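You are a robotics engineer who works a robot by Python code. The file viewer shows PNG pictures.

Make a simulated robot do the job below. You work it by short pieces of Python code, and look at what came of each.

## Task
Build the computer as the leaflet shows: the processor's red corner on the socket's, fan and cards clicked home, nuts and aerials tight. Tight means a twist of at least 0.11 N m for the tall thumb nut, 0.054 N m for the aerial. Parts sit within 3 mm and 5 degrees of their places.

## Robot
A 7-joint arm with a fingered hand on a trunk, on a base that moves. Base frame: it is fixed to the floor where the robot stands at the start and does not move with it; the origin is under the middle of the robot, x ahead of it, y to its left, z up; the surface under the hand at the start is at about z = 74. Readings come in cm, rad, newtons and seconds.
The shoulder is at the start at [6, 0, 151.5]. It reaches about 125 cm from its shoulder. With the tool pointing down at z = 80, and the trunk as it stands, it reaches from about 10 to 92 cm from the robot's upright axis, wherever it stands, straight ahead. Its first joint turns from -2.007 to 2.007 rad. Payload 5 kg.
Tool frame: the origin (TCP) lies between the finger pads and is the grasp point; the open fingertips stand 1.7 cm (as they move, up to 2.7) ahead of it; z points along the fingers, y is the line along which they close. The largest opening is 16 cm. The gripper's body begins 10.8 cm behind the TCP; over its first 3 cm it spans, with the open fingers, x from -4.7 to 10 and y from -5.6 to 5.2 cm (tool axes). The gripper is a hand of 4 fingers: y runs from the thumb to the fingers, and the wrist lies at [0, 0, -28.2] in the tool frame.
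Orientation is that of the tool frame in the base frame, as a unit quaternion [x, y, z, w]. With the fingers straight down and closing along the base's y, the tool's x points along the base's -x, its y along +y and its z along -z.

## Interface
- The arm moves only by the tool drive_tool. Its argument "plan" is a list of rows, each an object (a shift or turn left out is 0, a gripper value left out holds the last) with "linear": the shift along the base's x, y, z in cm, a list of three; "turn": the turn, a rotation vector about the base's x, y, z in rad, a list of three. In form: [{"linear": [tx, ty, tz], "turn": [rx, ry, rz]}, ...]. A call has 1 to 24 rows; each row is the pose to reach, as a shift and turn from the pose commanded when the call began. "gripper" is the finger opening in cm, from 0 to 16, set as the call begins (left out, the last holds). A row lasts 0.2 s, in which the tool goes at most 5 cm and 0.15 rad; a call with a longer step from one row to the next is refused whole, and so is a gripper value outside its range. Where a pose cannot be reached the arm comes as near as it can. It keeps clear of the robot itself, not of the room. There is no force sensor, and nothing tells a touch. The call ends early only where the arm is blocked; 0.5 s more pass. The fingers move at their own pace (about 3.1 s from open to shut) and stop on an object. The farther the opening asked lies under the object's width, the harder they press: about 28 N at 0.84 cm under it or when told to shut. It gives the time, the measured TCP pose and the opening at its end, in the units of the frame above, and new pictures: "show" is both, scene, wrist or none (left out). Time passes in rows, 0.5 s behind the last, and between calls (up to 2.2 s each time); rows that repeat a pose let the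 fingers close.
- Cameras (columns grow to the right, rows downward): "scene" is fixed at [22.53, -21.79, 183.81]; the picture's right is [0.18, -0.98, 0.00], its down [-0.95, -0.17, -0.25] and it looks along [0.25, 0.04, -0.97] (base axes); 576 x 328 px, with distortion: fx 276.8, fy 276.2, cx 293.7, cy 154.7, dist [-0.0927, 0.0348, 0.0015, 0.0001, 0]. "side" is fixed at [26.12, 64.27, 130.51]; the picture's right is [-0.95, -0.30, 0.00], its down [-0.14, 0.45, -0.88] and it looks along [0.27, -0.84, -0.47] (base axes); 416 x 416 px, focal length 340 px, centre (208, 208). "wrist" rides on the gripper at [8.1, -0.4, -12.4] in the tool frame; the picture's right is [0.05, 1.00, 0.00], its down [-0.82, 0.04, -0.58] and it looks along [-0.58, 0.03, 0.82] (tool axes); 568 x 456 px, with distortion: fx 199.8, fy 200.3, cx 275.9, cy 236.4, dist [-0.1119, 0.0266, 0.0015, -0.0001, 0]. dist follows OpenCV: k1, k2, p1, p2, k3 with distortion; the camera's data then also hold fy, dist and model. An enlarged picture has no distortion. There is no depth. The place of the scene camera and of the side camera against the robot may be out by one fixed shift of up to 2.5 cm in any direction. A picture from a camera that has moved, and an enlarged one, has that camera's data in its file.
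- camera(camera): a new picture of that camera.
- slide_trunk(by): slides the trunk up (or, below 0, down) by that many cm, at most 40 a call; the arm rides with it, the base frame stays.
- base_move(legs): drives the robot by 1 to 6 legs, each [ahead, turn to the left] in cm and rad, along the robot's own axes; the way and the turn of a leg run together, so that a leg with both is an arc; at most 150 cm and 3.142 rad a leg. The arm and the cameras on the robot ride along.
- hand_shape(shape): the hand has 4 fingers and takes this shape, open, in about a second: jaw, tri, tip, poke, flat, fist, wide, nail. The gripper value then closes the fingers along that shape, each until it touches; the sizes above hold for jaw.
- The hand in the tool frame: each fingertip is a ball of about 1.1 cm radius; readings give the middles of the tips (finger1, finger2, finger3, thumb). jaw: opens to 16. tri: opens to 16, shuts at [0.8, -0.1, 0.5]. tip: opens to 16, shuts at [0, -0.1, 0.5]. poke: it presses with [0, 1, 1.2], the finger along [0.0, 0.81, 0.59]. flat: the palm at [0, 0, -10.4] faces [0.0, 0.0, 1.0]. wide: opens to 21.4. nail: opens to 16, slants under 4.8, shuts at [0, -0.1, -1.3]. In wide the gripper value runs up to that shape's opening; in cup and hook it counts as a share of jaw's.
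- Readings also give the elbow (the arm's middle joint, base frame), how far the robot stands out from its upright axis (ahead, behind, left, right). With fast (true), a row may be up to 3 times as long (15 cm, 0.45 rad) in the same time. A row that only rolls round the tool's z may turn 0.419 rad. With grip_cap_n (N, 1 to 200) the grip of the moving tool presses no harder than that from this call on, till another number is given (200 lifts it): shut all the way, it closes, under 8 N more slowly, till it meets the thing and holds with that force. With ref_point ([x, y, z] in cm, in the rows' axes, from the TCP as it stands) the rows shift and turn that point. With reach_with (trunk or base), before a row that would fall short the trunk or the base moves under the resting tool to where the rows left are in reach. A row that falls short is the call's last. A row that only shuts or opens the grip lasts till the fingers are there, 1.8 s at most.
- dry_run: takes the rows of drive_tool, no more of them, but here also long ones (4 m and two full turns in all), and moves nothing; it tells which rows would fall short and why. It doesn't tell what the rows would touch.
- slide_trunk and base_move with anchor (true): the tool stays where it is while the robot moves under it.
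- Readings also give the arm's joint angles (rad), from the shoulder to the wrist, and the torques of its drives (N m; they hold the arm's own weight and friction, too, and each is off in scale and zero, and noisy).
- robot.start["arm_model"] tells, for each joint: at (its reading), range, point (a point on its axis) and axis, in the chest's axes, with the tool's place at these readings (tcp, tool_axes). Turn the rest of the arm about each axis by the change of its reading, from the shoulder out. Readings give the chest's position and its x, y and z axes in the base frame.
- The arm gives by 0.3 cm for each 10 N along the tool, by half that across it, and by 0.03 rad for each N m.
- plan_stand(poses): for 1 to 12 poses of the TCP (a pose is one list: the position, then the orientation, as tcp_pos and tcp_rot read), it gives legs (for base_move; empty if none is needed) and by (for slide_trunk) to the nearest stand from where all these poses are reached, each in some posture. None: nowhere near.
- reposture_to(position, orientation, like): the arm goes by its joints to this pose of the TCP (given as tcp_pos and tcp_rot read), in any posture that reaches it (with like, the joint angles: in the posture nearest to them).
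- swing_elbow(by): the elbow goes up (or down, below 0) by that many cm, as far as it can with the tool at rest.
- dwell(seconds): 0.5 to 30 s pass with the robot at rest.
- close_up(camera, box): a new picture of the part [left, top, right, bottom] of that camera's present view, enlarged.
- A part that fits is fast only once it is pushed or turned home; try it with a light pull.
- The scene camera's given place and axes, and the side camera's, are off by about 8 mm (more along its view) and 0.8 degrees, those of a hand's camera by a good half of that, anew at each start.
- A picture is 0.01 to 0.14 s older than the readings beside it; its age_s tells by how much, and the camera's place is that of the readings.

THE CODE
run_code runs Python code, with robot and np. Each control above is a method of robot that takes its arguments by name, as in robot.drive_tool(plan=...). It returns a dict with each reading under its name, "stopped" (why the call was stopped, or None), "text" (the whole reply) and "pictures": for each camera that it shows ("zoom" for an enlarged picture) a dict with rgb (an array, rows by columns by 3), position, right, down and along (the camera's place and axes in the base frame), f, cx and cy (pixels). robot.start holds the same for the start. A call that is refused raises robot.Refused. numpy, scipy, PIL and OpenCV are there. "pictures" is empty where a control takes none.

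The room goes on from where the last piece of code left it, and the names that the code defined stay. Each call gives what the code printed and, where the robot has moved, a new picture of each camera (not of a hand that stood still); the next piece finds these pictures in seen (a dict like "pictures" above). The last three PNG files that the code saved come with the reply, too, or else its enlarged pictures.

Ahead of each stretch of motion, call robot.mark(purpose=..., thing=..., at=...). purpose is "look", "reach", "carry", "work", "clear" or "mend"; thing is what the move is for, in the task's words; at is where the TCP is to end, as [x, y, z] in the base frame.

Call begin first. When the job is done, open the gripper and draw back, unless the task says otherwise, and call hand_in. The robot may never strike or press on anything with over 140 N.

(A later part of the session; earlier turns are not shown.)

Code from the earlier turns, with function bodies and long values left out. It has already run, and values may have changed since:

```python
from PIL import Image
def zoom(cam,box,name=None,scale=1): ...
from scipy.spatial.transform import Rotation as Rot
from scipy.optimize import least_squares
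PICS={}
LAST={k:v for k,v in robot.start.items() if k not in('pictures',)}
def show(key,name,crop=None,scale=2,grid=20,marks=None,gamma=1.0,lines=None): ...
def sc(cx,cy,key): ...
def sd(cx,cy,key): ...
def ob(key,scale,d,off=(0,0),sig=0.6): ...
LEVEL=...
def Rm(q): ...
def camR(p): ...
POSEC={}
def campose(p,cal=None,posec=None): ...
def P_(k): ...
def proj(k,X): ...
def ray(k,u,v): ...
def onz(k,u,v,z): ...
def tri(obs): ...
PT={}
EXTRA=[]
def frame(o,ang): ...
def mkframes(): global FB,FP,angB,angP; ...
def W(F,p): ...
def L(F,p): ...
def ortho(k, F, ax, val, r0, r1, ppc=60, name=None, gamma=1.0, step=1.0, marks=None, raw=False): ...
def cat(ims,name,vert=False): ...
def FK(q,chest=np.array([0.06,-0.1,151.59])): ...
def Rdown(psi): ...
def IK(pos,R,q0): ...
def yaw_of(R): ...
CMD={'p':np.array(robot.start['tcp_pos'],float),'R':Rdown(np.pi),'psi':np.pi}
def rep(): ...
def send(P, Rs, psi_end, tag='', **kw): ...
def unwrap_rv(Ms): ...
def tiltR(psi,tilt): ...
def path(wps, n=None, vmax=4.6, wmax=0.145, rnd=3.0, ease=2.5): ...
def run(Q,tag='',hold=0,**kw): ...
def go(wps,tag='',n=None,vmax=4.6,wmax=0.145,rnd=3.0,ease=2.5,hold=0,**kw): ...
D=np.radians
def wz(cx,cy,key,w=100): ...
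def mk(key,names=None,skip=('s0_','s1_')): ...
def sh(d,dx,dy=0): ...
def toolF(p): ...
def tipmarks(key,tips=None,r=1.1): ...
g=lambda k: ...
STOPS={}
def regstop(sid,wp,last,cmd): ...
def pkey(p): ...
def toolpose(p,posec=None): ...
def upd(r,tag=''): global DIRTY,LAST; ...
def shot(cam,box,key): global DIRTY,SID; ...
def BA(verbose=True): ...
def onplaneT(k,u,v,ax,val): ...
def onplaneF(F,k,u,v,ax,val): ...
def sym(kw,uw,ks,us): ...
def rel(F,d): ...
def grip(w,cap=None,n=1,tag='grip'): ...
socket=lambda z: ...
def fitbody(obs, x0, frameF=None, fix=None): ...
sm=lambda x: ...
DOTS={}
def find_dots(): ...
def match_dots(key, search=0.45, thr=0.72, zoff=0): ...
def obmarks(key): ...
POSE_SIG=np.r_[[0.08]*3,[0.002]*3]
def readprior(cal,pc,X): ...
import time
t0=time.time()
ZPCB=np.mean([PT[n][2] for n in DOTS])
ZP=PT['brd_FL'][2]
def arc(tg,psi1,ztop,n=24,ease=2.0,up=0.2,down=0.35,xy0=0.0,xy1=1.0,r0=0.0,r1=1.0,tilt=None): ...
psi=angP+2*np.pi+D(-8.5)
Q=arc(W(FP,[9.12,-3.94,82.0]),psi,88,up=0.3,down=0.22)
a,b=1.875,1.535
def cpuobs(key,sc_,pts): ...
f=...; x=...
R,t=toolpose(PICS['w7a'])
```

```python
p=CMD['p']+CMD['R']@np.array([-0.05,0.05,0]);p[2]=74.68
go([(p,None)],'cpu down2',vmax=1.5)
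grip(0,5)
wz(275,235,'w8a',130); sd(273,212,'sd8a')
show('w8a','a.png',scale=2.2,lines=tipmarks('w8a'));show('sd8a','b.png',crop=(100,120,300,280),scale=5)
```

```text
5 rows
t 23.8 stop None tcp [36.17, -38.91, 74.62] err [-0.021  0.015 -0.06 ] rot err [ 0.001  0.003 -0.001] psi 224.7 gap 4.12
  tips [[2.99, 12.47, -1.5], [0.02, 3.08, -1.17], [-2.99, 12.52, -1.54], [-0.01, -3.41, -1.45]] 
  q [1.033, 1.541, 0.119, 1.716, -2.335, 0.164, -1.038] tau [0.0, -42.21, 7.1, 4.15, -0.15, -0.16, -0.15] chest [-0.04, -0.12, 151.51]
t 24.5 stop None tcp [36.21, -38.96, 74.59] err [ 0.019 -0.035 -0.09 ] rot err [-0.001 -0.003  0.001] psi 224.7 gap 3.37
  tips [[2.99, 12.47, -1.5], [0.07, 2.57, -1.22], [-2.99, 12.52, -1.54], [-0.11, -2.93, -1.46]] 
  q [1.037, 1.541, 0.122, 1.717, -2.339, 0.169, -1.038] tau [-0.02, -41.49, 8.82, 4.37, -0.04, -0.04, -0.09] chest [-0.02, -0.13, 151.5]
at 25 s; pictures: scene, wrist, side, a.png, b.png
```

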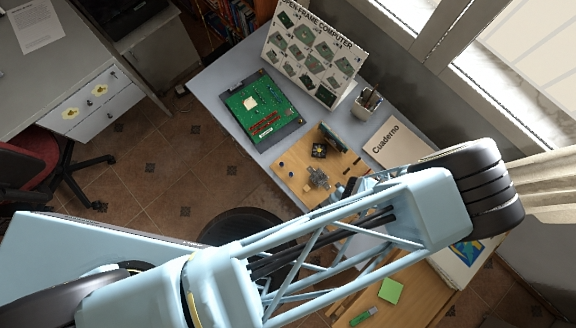

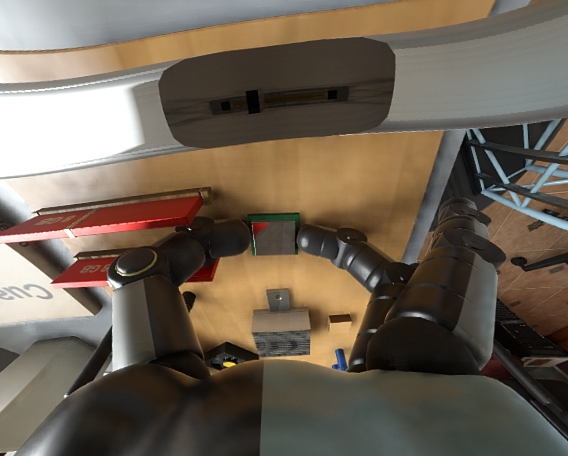

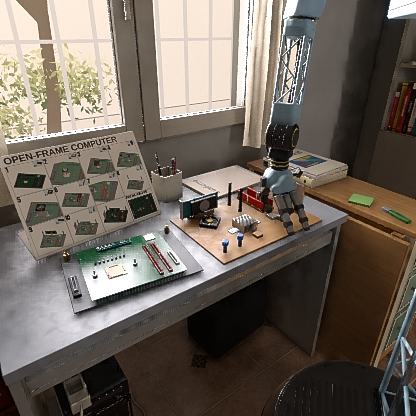

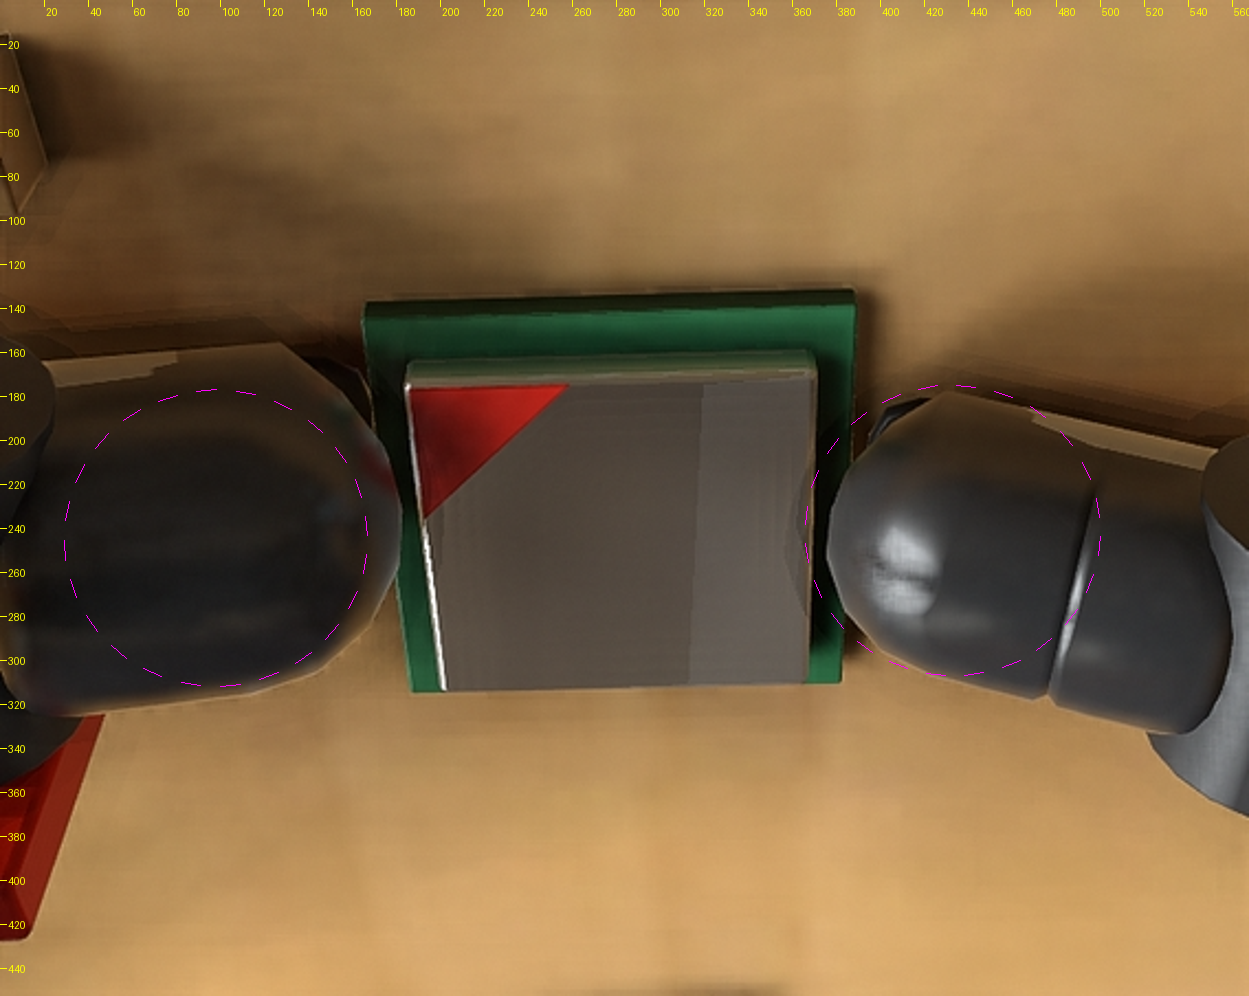

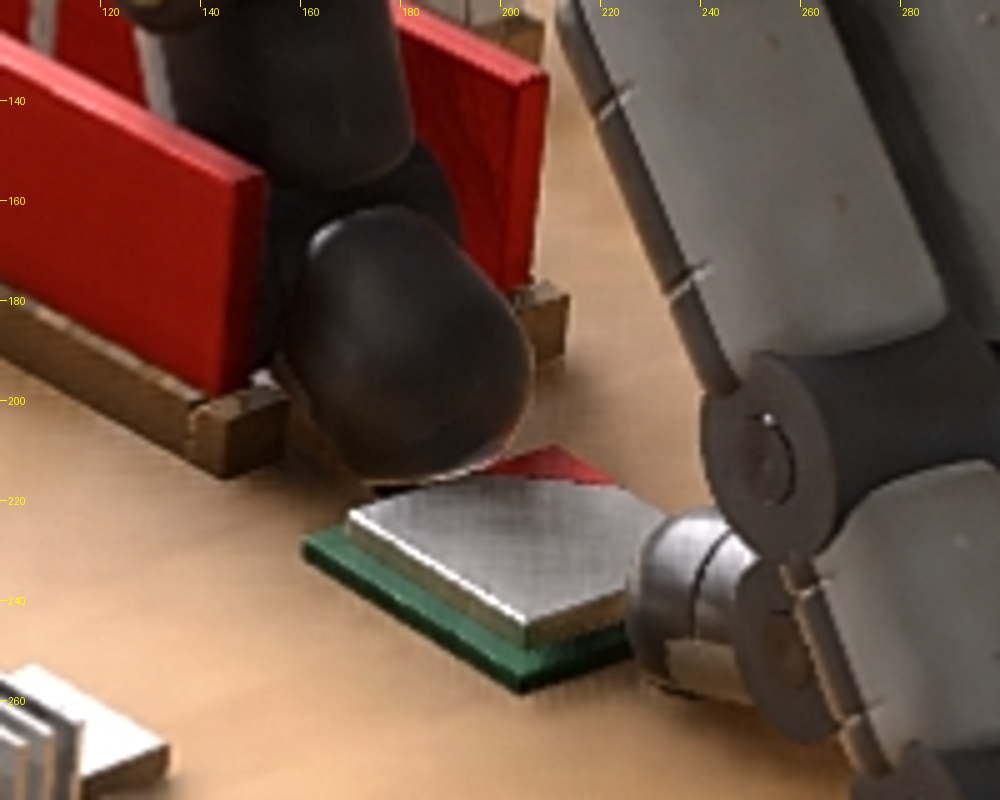

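```python
upd(robot.dwell(seconds=1.0));rep()
wz(275,235,'w9a',130); sd(273,212,'sd9a')
show('w9a','a.png',scale=2.2,lines=tipmarks('w9a'));show('sd9a','b.png',crop=(100,120,300,280),scale=5)
```

```text
t 25.5 stop None tcp [36.03, -38.84, 74.61] err [-0.161  0.085 -0.07 ] rot err [0.01  0.006 0.003] psi 224.7 gap 2.92
  tips [[2.93, 11.17, -0.58], [0.02, 2.41, -1.14], [-3.0, 11.58, -0.79], [-0.11, -2.93, -1.46]] 
  q [1.025, 1.539, 0.108, 1.716, -2.328, 0.148, -1.038] tau [-2.76, -45.86, 7.54, 0.01, -0.18, 0.7, -0.2] chest [-0.04, -0.1, 151.5]
at 26 s; pictures: scene, wrist, side, a.png, b.png
```

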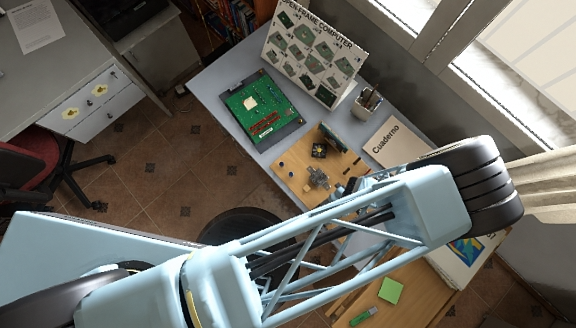

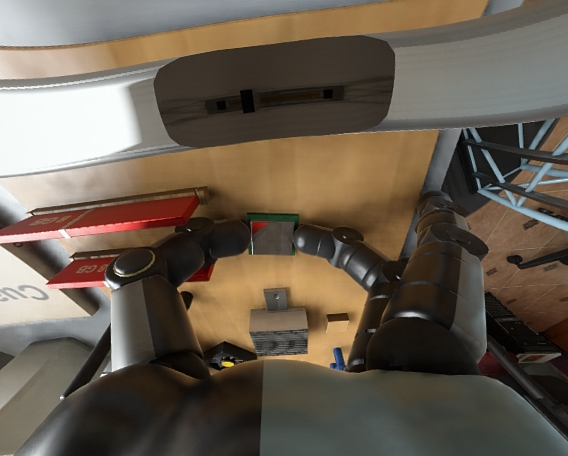

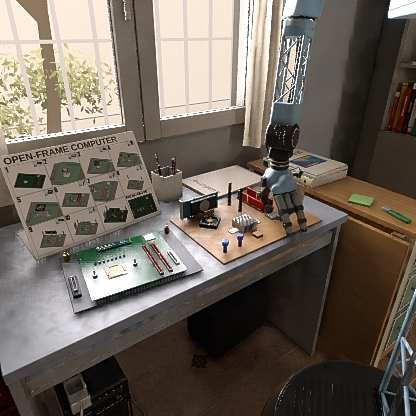

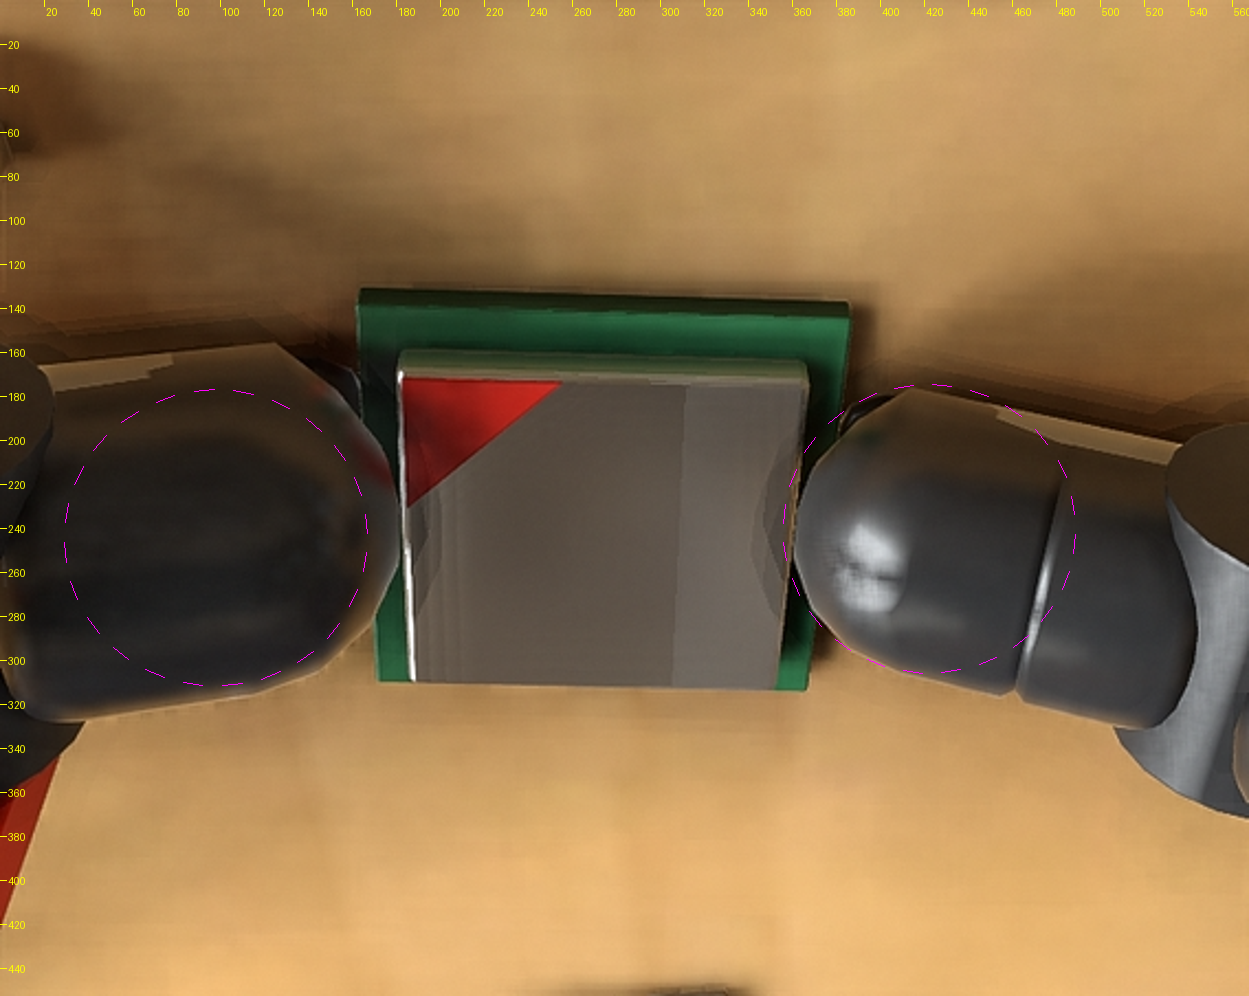

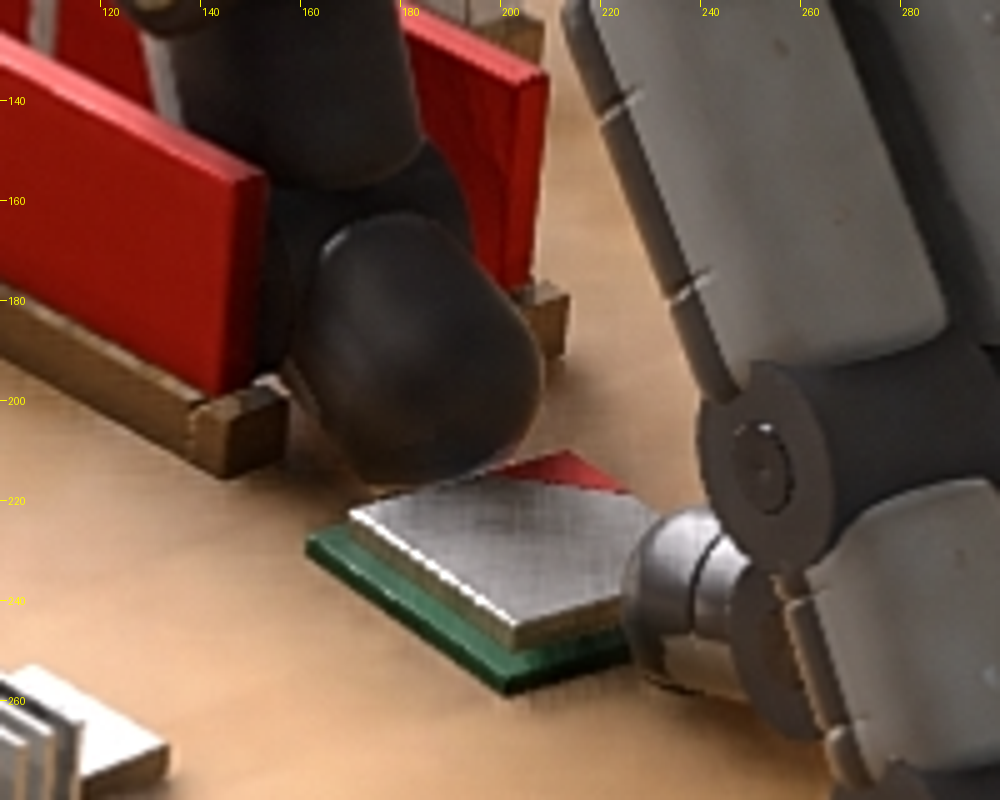

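```python
robot.mark(purpose='carry',thing='processor',at=list(W(FB,[-4.5,-3.0,76.7])))
Q=np.array([np.r_[CMD['p']+[0,0,z],CMD['psi'],0,0,0] for z in(0.2,0.6,1.2,2.0,2.8,3.6,4.4,5.0,5.4,5.6)])
run(Q,'lift cpu2')
wz(275,235,'w10a',130); sd(275,195,'sd10a')
show('w10a','a.png',scale=2.2);show('sd10a','b.png',crop=(90,120,290,280),scale=5)
```

```text
t 27.8 stop None tcp [36.49, -39.07, 80.24] err [ 0.299 -0.145 -0.04 ] rot err [ 0.     0.    -0.003] psi 224.7 gap 2.83
  tips [[3.0, 10.05, 0.18], [0.02, 2.41, -1.14], [-3.07, 9.97, 0.25], [-0.03, -2.81, -1.4]] 
  q [1.031, 1.431, 0.12, 1.824, -2.321, 0.164, -1.038] tau [-0.65, -44.62, 7.01, 2.81, 0.05, -0.2, -0.2] chest [-0.03, -0.14, 151.5]
at 28 s; pictures: scene, wrist, side, a.png, b.png
```

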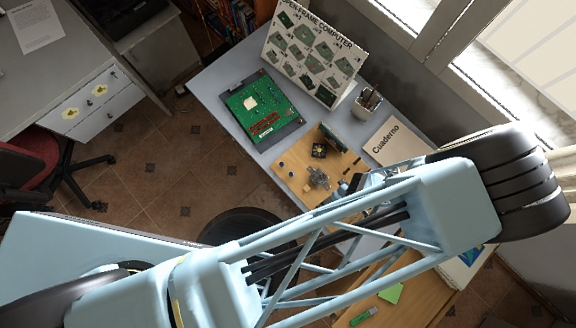

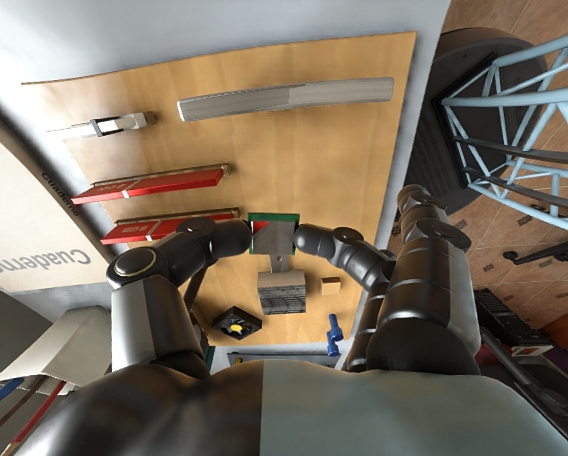

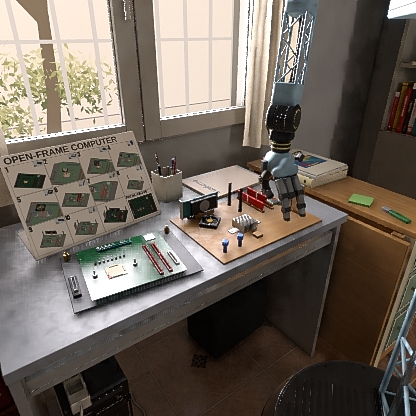

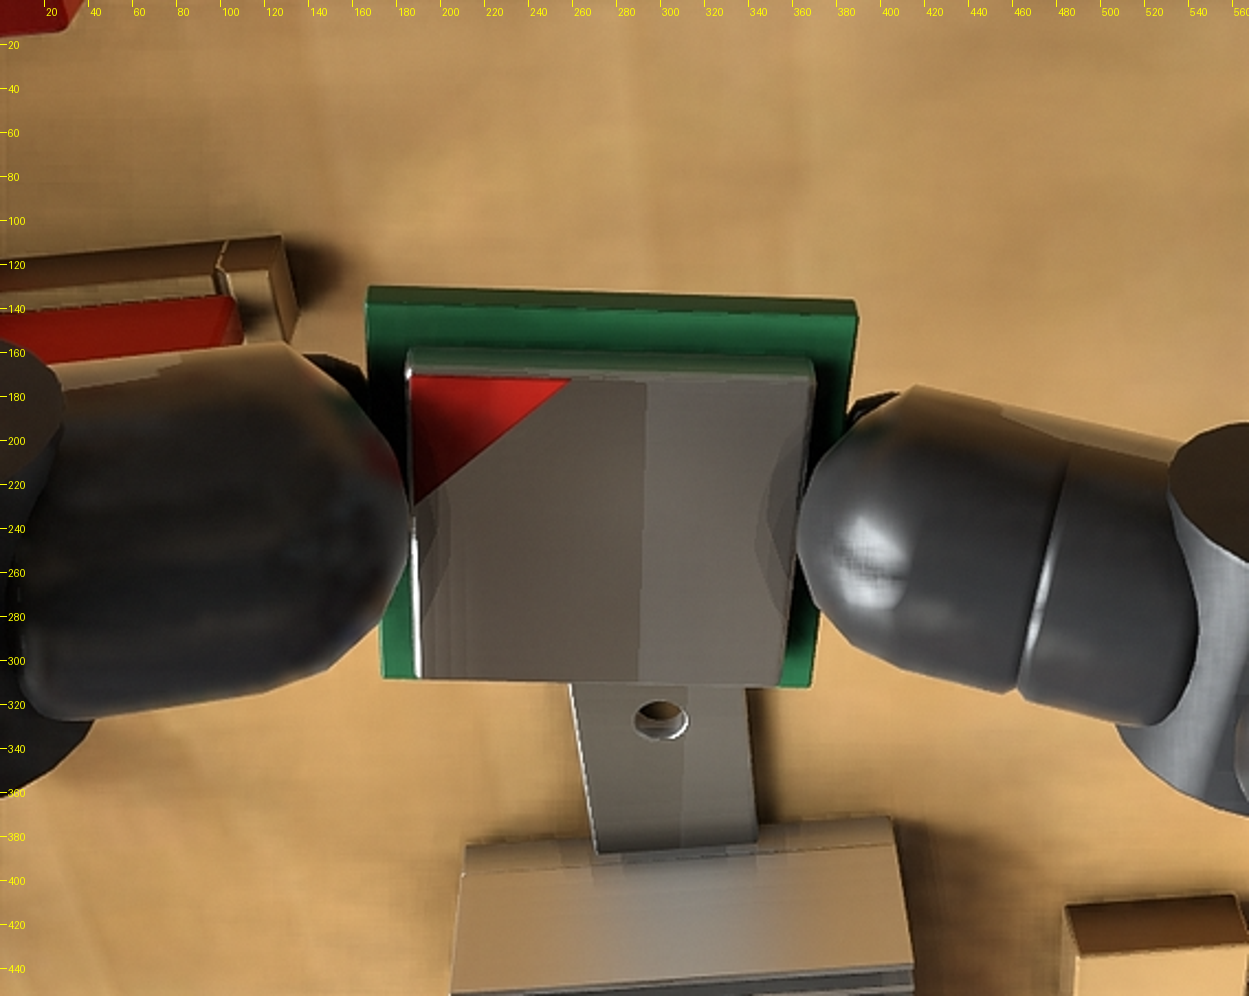

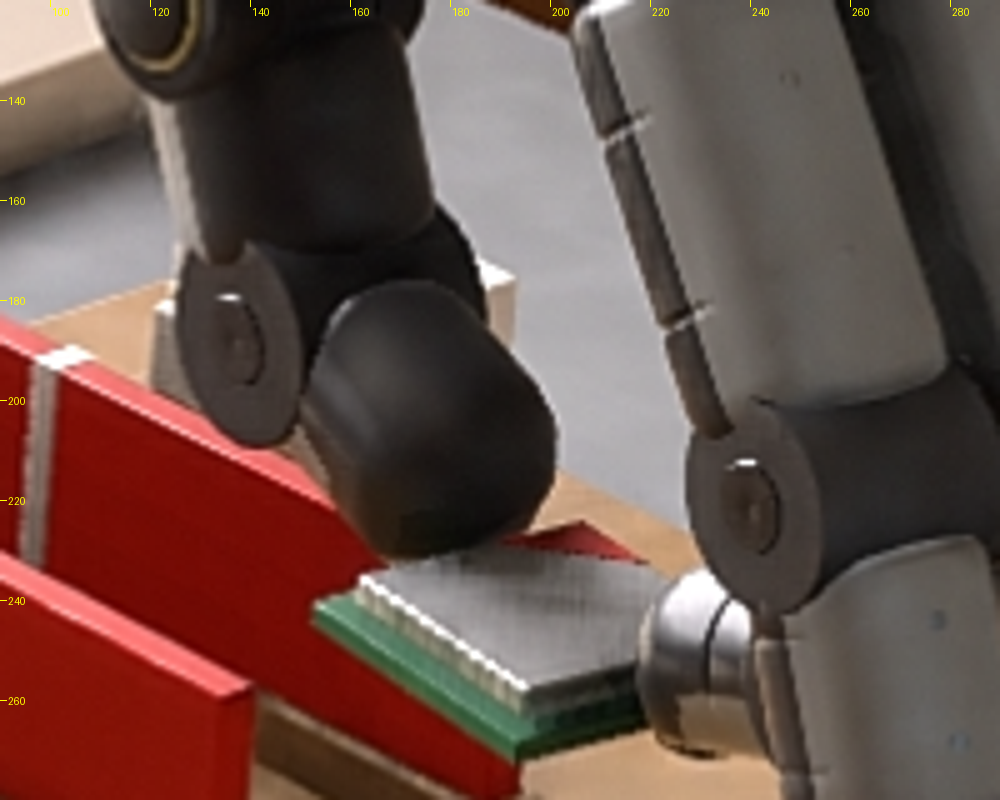

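```python
xc,f=fitbody(cpuobs('w10a',2.2,dict(pB=(366,302),pC=(859,317),pD=(810,687),pA=(382,678),iB=(406,371),iC=(816,380),iD=(781,685),iA=(413,678))),[0,0,0,0,0,0],fix=[10,10,10,.02,.02,1]);print(xc,f)
SOCK=np.mean([L(FB,PT[n]) for n in('sock_FL','sock_FR','sock_BL','sock_BR')],0);ZSOCK=SOCK[2];SOCK=np.array([-4.50,-3.0])
psi1=angB+np.pi+xc[5]
Q=arc(W(FB,[0,-3.5,85.0]),psi1+D(26),86.5,ease=5,up=0.18,down=0.25)
run(Q,'carry cpu2')
if LAST['finger_gap']>2.5:
    tg=socket(78.7)-Rdown(psi1)@np.r_[xc[:2],0]
    Q=arc(tg,psi1,85,n=11,ease=4,down=0.9,xy1=0.75,r1=0.85)
    run(Q,'to socket')
    wz(272,215,'w11a',130); sd(118,262,'sd11a')
    show('w11a','a.png',scale=2.2,marks=mk('w11a'));show('sd11a','b.png',scale=2.4)
```

```text
[-0.563 -0.039 -0.66   0.019  0.008 -0.008] [-0.64  -0.481  0.067 -0.667 -0.01  -0.571 -0.06  -0.639  0.305 -0.401 -0.21   0.717 -0.983  1.216  1.577  0.887 -0.056 -0.004 -0.066  0.931  0.41  -0.008]
arc max step 3.21 cm 0.133 rad
t 33.0 stop None tcp [67.17, 2.15, 85.1] err [ 0.046 -0.009  0.1  ] rot err [-0.001 -0.006  0.003] psi 71.8 gap 2.82
  tips [[3.0, 10.05, 0.18], [0.02, 2.41, -1.14], [-3.07, 9.97, 0.25], [-0.1, -2.84, -1.41]] 
  q [0.721, 1.78, 0.976, 1.632, -1.866, 1.004, 1.377] tau [-0.7, -42.53, 21.47, 6.52, -0.24, -0.05, -0.09] chest [-0.05, 0.07, 151.78]
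arc max step 1.71 cm 0.067 rad
t 35.5 stop None tcp [70.98, 5.63, 78.61] err [-0.035  0.186 -0.09 ] rot err [-0.001 -0.003  0.004] psi 45.8 gap 2.82
  tips [[3.0, 10.05, 0.18], [0.02, 2.41, -1.14], [-3.07, 9.97, 0.25], [-0.1, -2.84, -1.41]] 
  q [0.56, 1.836, 0.93, 1.401, -1.778, 0.909, 1.77] tau [-1.89, -44.31, 18.99, 3.61, 0.05, 0.04, -0.2] chest [-0.03, 0.05, 151.47]
at 36 s; pictures: scene, wrist, side, a.png, b.png
```

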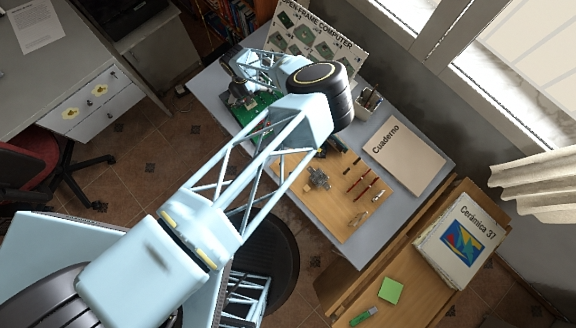

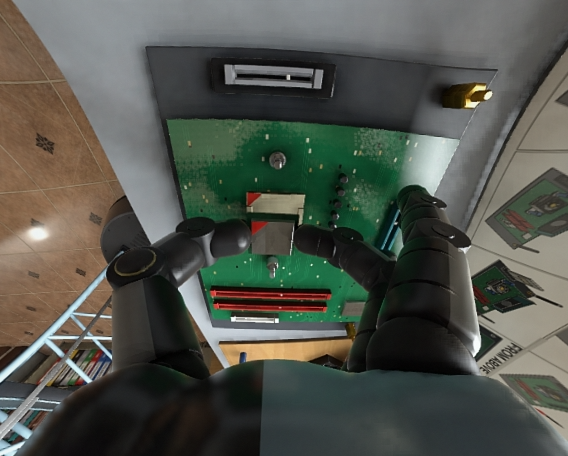

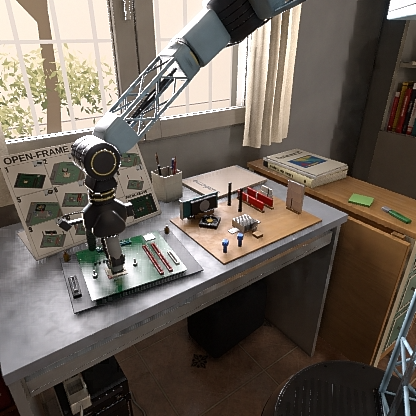

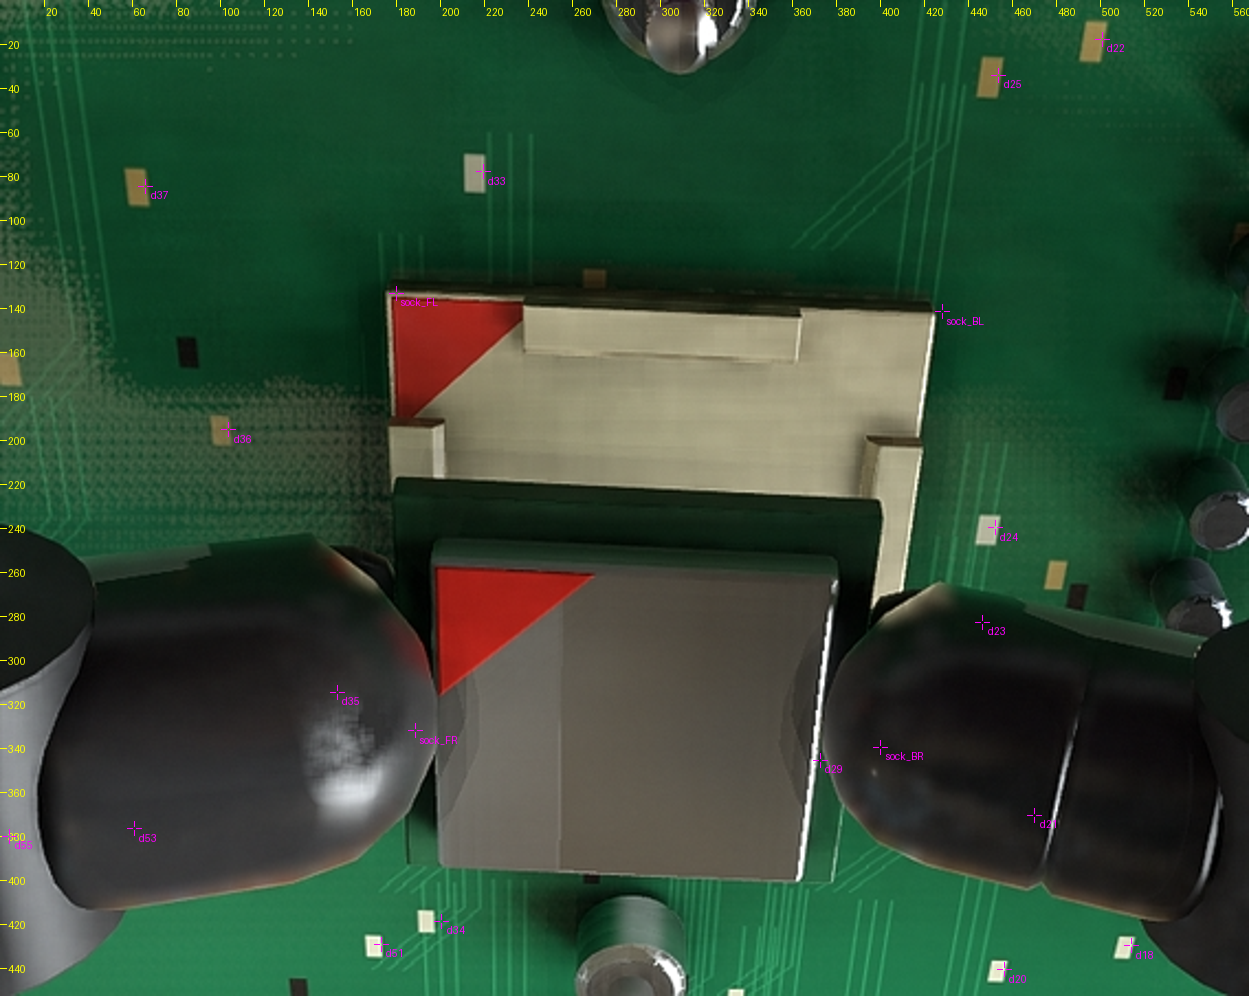

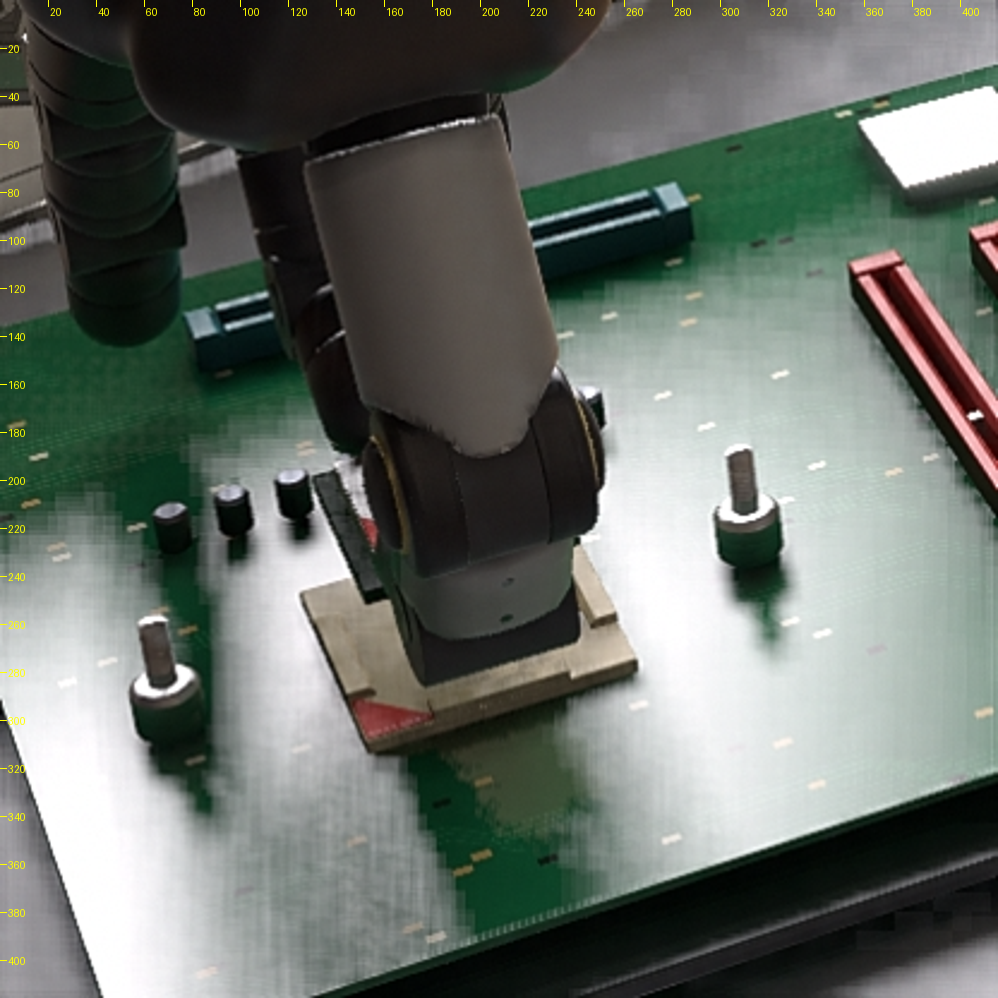

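```python
def locate(tag,views=((215,165,130),(340,165,130),(272,290,150),(400,130,130),(170,120,130)),extra=(),verbose=True,search=0.45):
    ks=[]
    for i,(cx,cy,w) in enumerate(views): wz(cx,cy,f'{tag}_{i}',w);ks.append(f'{tag}_{i}')
    sid=PICS[ks[0]]['stop'];S=STOPS[sid]
    for it in range(2):
        O=[(k,n,np.array(uv)) for k in ks for n,uv in match_dots(k,search if it==0 else 0.15).items()]+list(extra)
        def res(c):
            r=[c/POSE_SIG,(S['t']+c[:3]-S['read'])/0.08]
            for k in {o[0] for o in O}:
                p=PICS[k];R,t=campose(p,None,{sid:c});oo=[o for o in O if o[0]==k]
                y=(np.array([PT[o[1]] for o in oo])-t)@R
                r.append(((np.stack([p['cx']+p['f']*y[:,0]/y[:,2],p['cy']+p['f']*y[:,1]/y[:,2]],-1)-np.array([o[2] for o in oo]))/0.8).ravel())
            return np.concatenate(r)
        s=least_squares(res,POSEC.get(sid,np.zeros(6)),loss='soft_l1',x_scale=POSE_SIG);POSEC[sid]=s.x
    R,t=toolpose(PICS[ks[0]])
    if verbose: print('locate',len(O),'dots rms %.2f'%(0.8*np.sqrt(np.mean(s.fun[9:]**2))),'B:',L(FB,t),'true-cmd',(t-CMD['p'])@FB[1],'rot(B axes, mrad)',np.round(1000*Rot.from_matrix(R@CMD['R'].T).as_rotvec()@FB[1],1),'corr',s.x)
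    LOC[sid]=O
    return R,t
LOC={}
R,t=locate('w11')
o=cpuobs('w11a',2.2,dict(pB=(393,491),pC=(883,514),pD=(832,882),pA=(408,864),iB=(433,560),iC=(839,576),iD=(803,881),iA=(439,867)))
o+=[('sd11a',np.array([313,473])/2.4,(a,a,0.42)),('sd11a',np.array([364,593])/2.4,(a,-a,0.42))]
xc,f=fitbody(o,[0,0,0,0,0,0],fix=[10,10,10,.02,.02,1]);print(xc,f)
print('cpu in B',L(FB,t+R@xc[:3]))
go([(CMD['p']+[0,0,-0.4],None)],'ease',n=3,hold=3,grip_cap_n=2)
```

```text
locate 40 dots rms 0.37 B: [-5.123 -3.086 78.766] true-cmd [-0.06  -0.129  0.066] rot(B axes, mrad) [2.8 2.4 2. ] corr [ 0.059 -0.041 -0.019  0.001 -0.001  0.001]
[-0.542 -0.088 -0.683 -0.002  0.013 -0.001] [-0.492 -0.187  0.951 -0.353  0.609 -0.467 -0.459 -0.103 -0.34   0.113  0.424  1.158 -0.783  0.695  0.618  0.447 -0.842  2.194 -0.369  0.974 -0.054 -0.009
 -0.068 -0.114  0.657 -0.001]
cpu in B [-4.58  -3.179 79.448]
3 rows
t 36.8 stop None tcp [71.09, 5.49, 78.29] err [ 0.075  0.046 -0.01 ] rot err [-0.001 -0.003  0.004] psi 45.8 gap 2.9
  tips [[3.05, 11.34, -0.57], [0.02, 2.41, -1.14], [-3.01, 11.36, -0.55], [-0.1, -2.84, -1.41]] 
  q [0.559, 1.841, 0.927, 1.393, -1.778, 0.906, 1.766] tau [0.29, -45.49, 19.68, 3.67, -0.17, -0.07, -0.13] chest [-0.03, 0.05, 151.47]
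at 37 s; pictures: scene, wrist, side, 117_zoom.png, 118_zoom.png, 119_zoom.png
```

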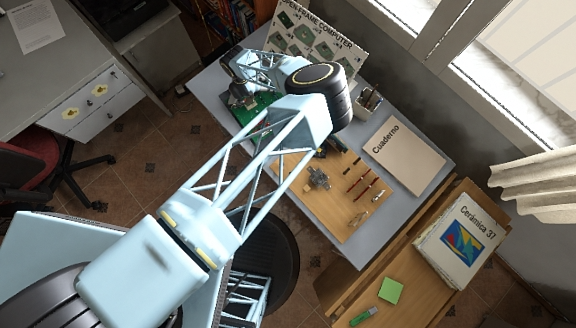

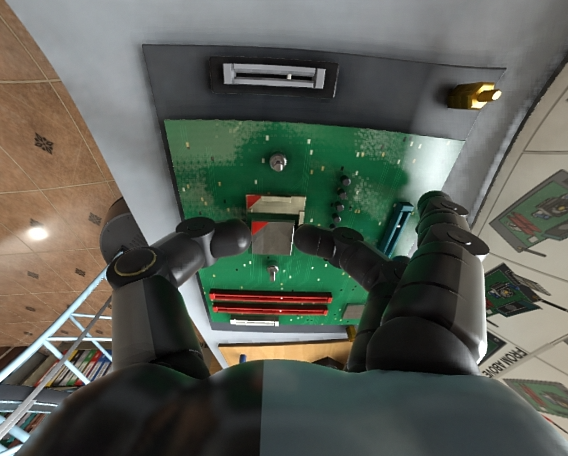

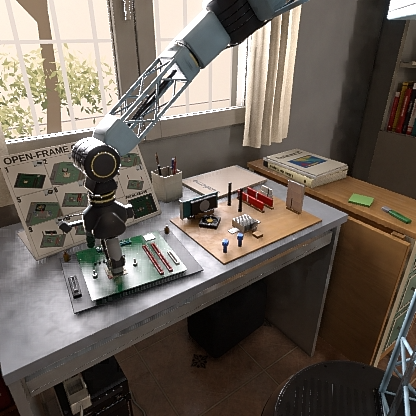

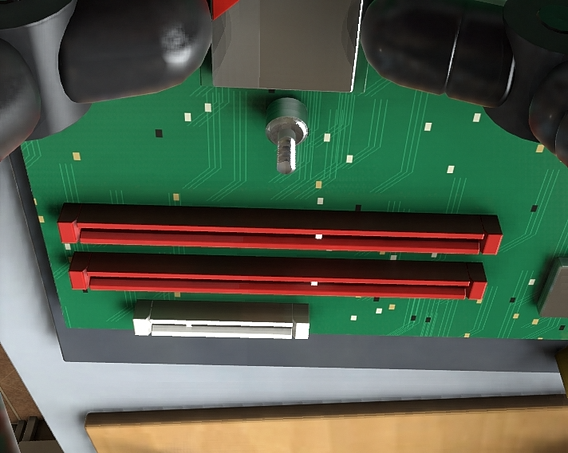

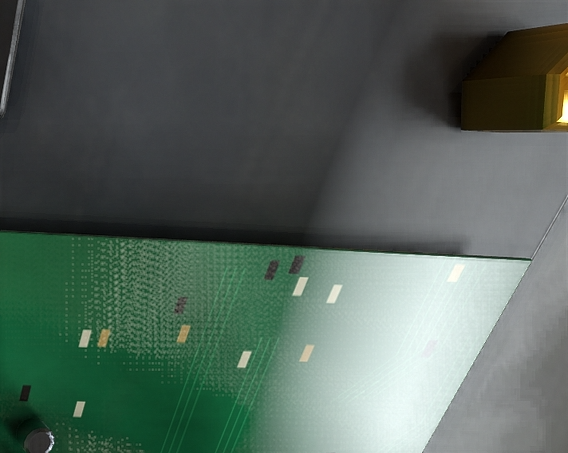

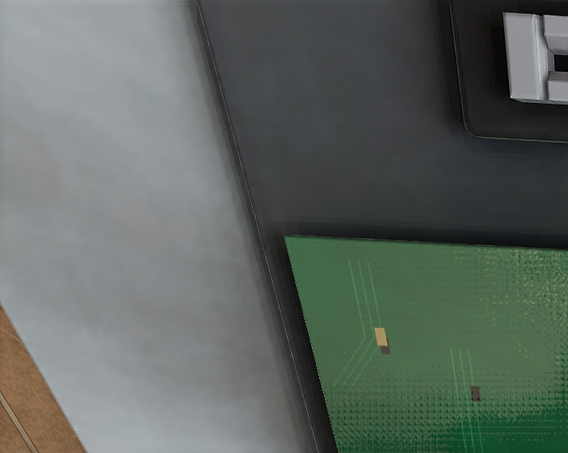

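```python
def quiet(): Image.new('RGB',(8,8)).save('q.png')
psi1=angB+np.pi+xc[5]-0.002
tilt=np.array([-0.062,0,0])
cb=xc[:3]+[0,0,0.72]
tg=socket(77.0)-tiltR(psi1,tilt)@cb-FB[1]@np.array([-0.04,-0.08,0.06])
go([(tg,psi1,tilt)],'over socket',n=5,hold=1)
R,t=locate('w12')
wz(272,225,'w12a',130); sd(118,266,'sd12a')
print('cpu bottom in B',L(FB,t+R@cb))
def boxlines(key,F,c,h,col=(255,0,255)):
    V=[np.array(c)+np.array(h)*[i,j,k] for i in(-1,1) for j in(-1,1) for k in(-1,1)];uv=[proj(key,W(F,v)) for v in V]
    return [(uv[i],uv[j],col) for i in range(8) for j in range(i) if bin(i^j).count('1')==1]
def bodyF(F,x): return (W(F,x[:3]),F[1]@Rot.from_rotvec(x[3:]).as_matrix())
Fc=bodyF((t,R),xc)
show('w12a','a.png',scale=2.2,lines=boxlines('w12a',Fc,[0,0,0.57],[a,a,0.15]));show('sd12a','b.png',crop=(0,60,300,340),scale=3.5,lines=boxlines('sd12a',Fc,[0,0,0.57],[a,a,0.15]))
```

```text
5 rows
t 38.1 stop None tcp [71.04, 5.4, 77.02] err [-0.022  0.086  0.038] rot err [ 0.004  0.004 -0.001] psi 46.1 gap 2.91
  tips [[3.06, 11.48, -0.69], [0.02, 2.41, -1.14], [-3.12, 11.52, -0.74], [-0.1, -2.84, -1.41]] 
  q [0.536, 1.843, 0.894, 1.395, -1.854, 0.888, 1.845] tau [-0.32, -45.23, 18.68, 5.09, -0.37, 0.05, -0.05] chest [-0.03, 0.05, 151.47]
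locate 40 dots rms 0.53 B: [-5.028 -2.957 77.023] true-cmd [-0.026 -0.125  0.041] rot(B axes, mrad) [-4.3  1.6 -1.1] corr [-0.039 -0.086 -0.024 -0.001  0.     0.002]
cpu bottom in B [-4.486 -3.046 76.98 ]
at 38 s; pictures: scene, wrist, side, a.png, b.png
```

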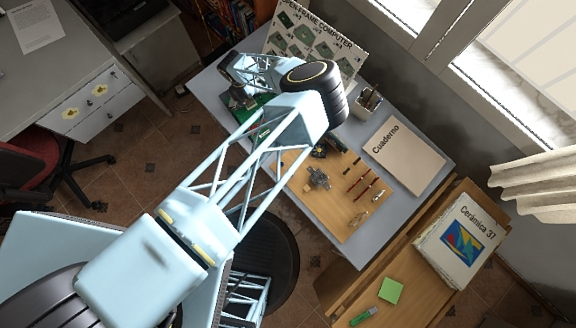

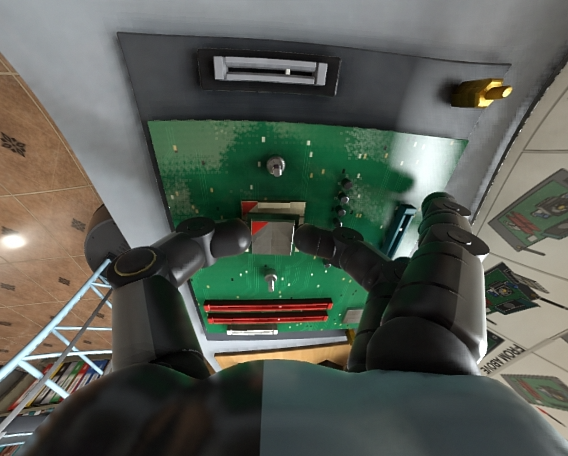

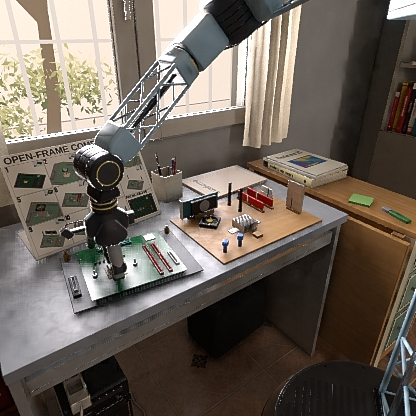

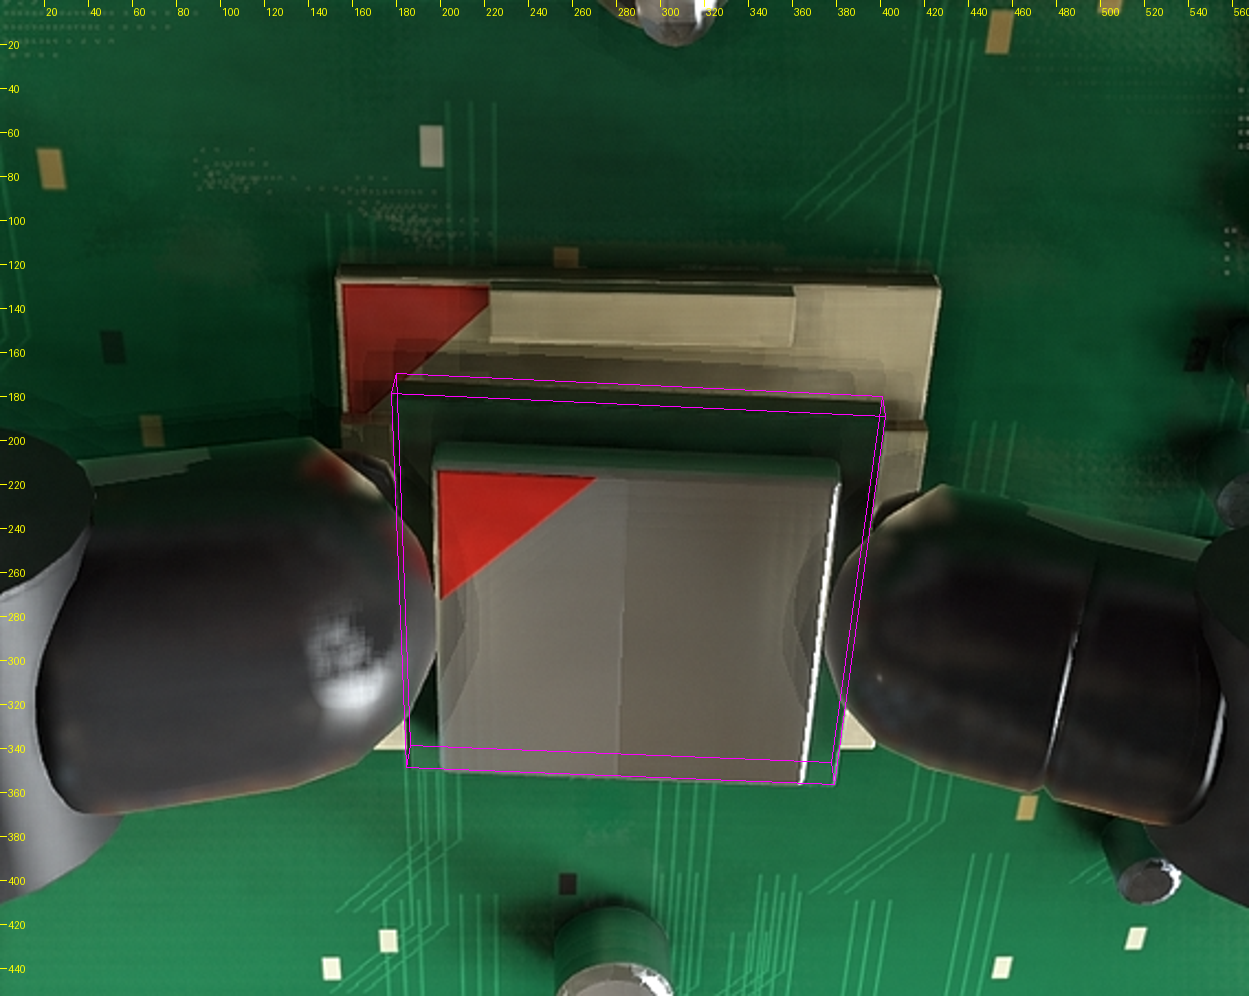

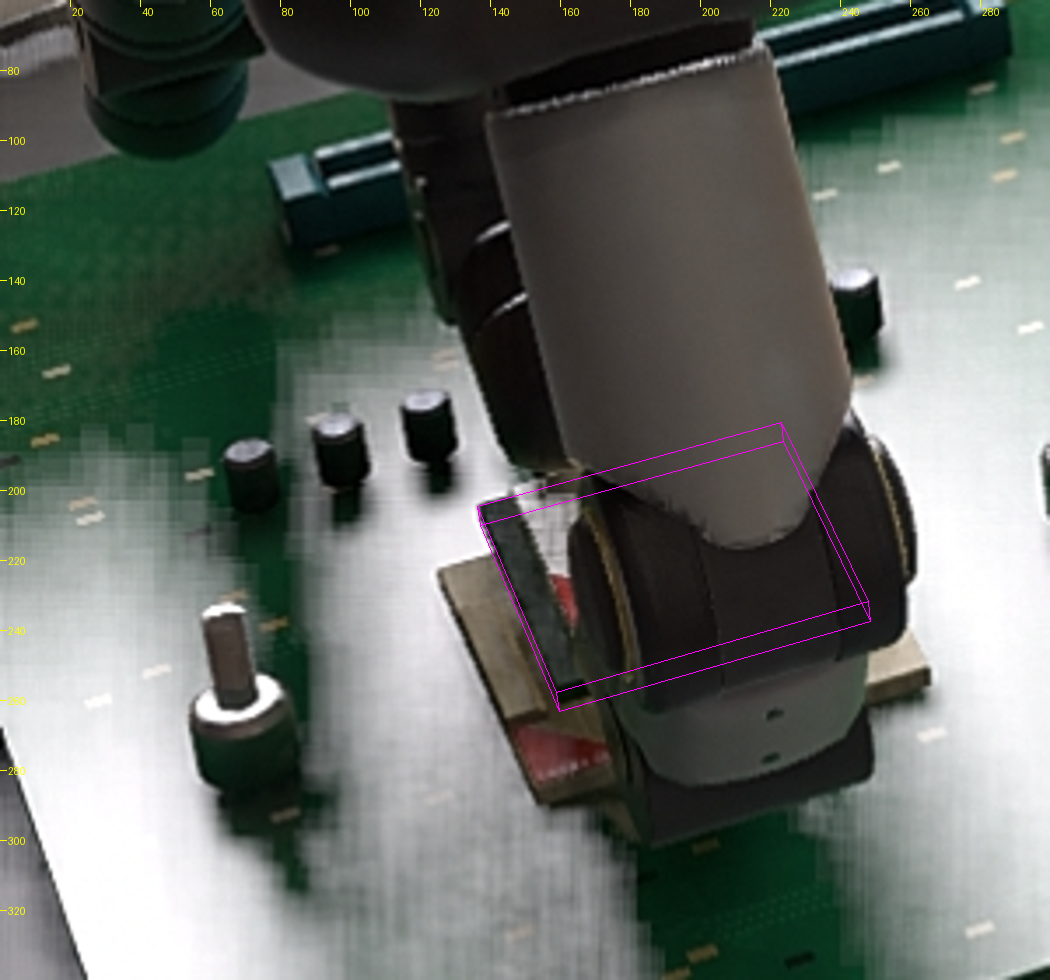

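```python
go([(rel(FB,[-0.01,0.04,-0.32]),None)],'to rim',n=2,hold=1)
R,t=locate('w13');c=L(FB,t+R@cb);print('cpu bottom in B',c)
if abs(c[0]+4.5)<0.08 and abs(c[1]+3.0)<0.08:
    robot.mark(purpose='clear',thing='processor',at=list(CMD['p']))
    grip(4.2,n=4,tag='release cpu')
wz(272,225,'w13a',130); sd(118,266,'sd13a')
show('w13a','a.png',scale=2.2);show('sd13a','b.png',crop=(0,60,300,340),scale=3.5)
```

```text
2 rows
t 38.8 stop None tcp [71.14, 5.41, 76.81] err [0.042 0.117 0.148] rot err [ 0.004  0.004 -0.001] psi 46.1 gap 2.91
  tips [[3.06, 11.48, -0.69], [0.02, 2.41, -1.14], [-3.12, 11.52, -0.74], [-0.1, -2.84, -1.41]] 
  q [0.532, 1.848, 0.892, 1.388, -1.852, 0.885, 1.843] tau [1.28, -44.7, 18.84, 5.37, -0.32, 0.12, -0.09] chest [-0.04, 0.05, 151.47]
locate 38 dots rms 0.56 B: [-5.045 -2.93  76.737] true-cmd [-0.034 -0.138  0.075] rot(B axes, mrad) [-4.6  1.9 -1.5] corr [ 0.074  0.043 -0.073 -0.     0.     0.002]
cpu bottom in B [-4.504 -3.019 76.694]
t 40.8 stop None tcp [71.14, 5.35, 76.59] err [ 0.042  0.057 -0.072] rot err [ 0.004  0.004 -0.001] psi 46.1 gap 4.07
  tips [[2.95, 12.45, -1.48], [-0.01, 3.09, -1.2], [-3.01, 12.47, -1.51], [-0.06, -3.4, -1.41]] 
  q [0.532, 1.848, 0.892, 1.386, -1.85, 0.885, 1.841] tau [-0.37, -45.48, 18.37, 4.83, -0.22, -0.04, -0.18] chest [-0.04, 0.05, 151.47]
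at 41 s; pictures: scene, wrist, side, a.png, b.png
```

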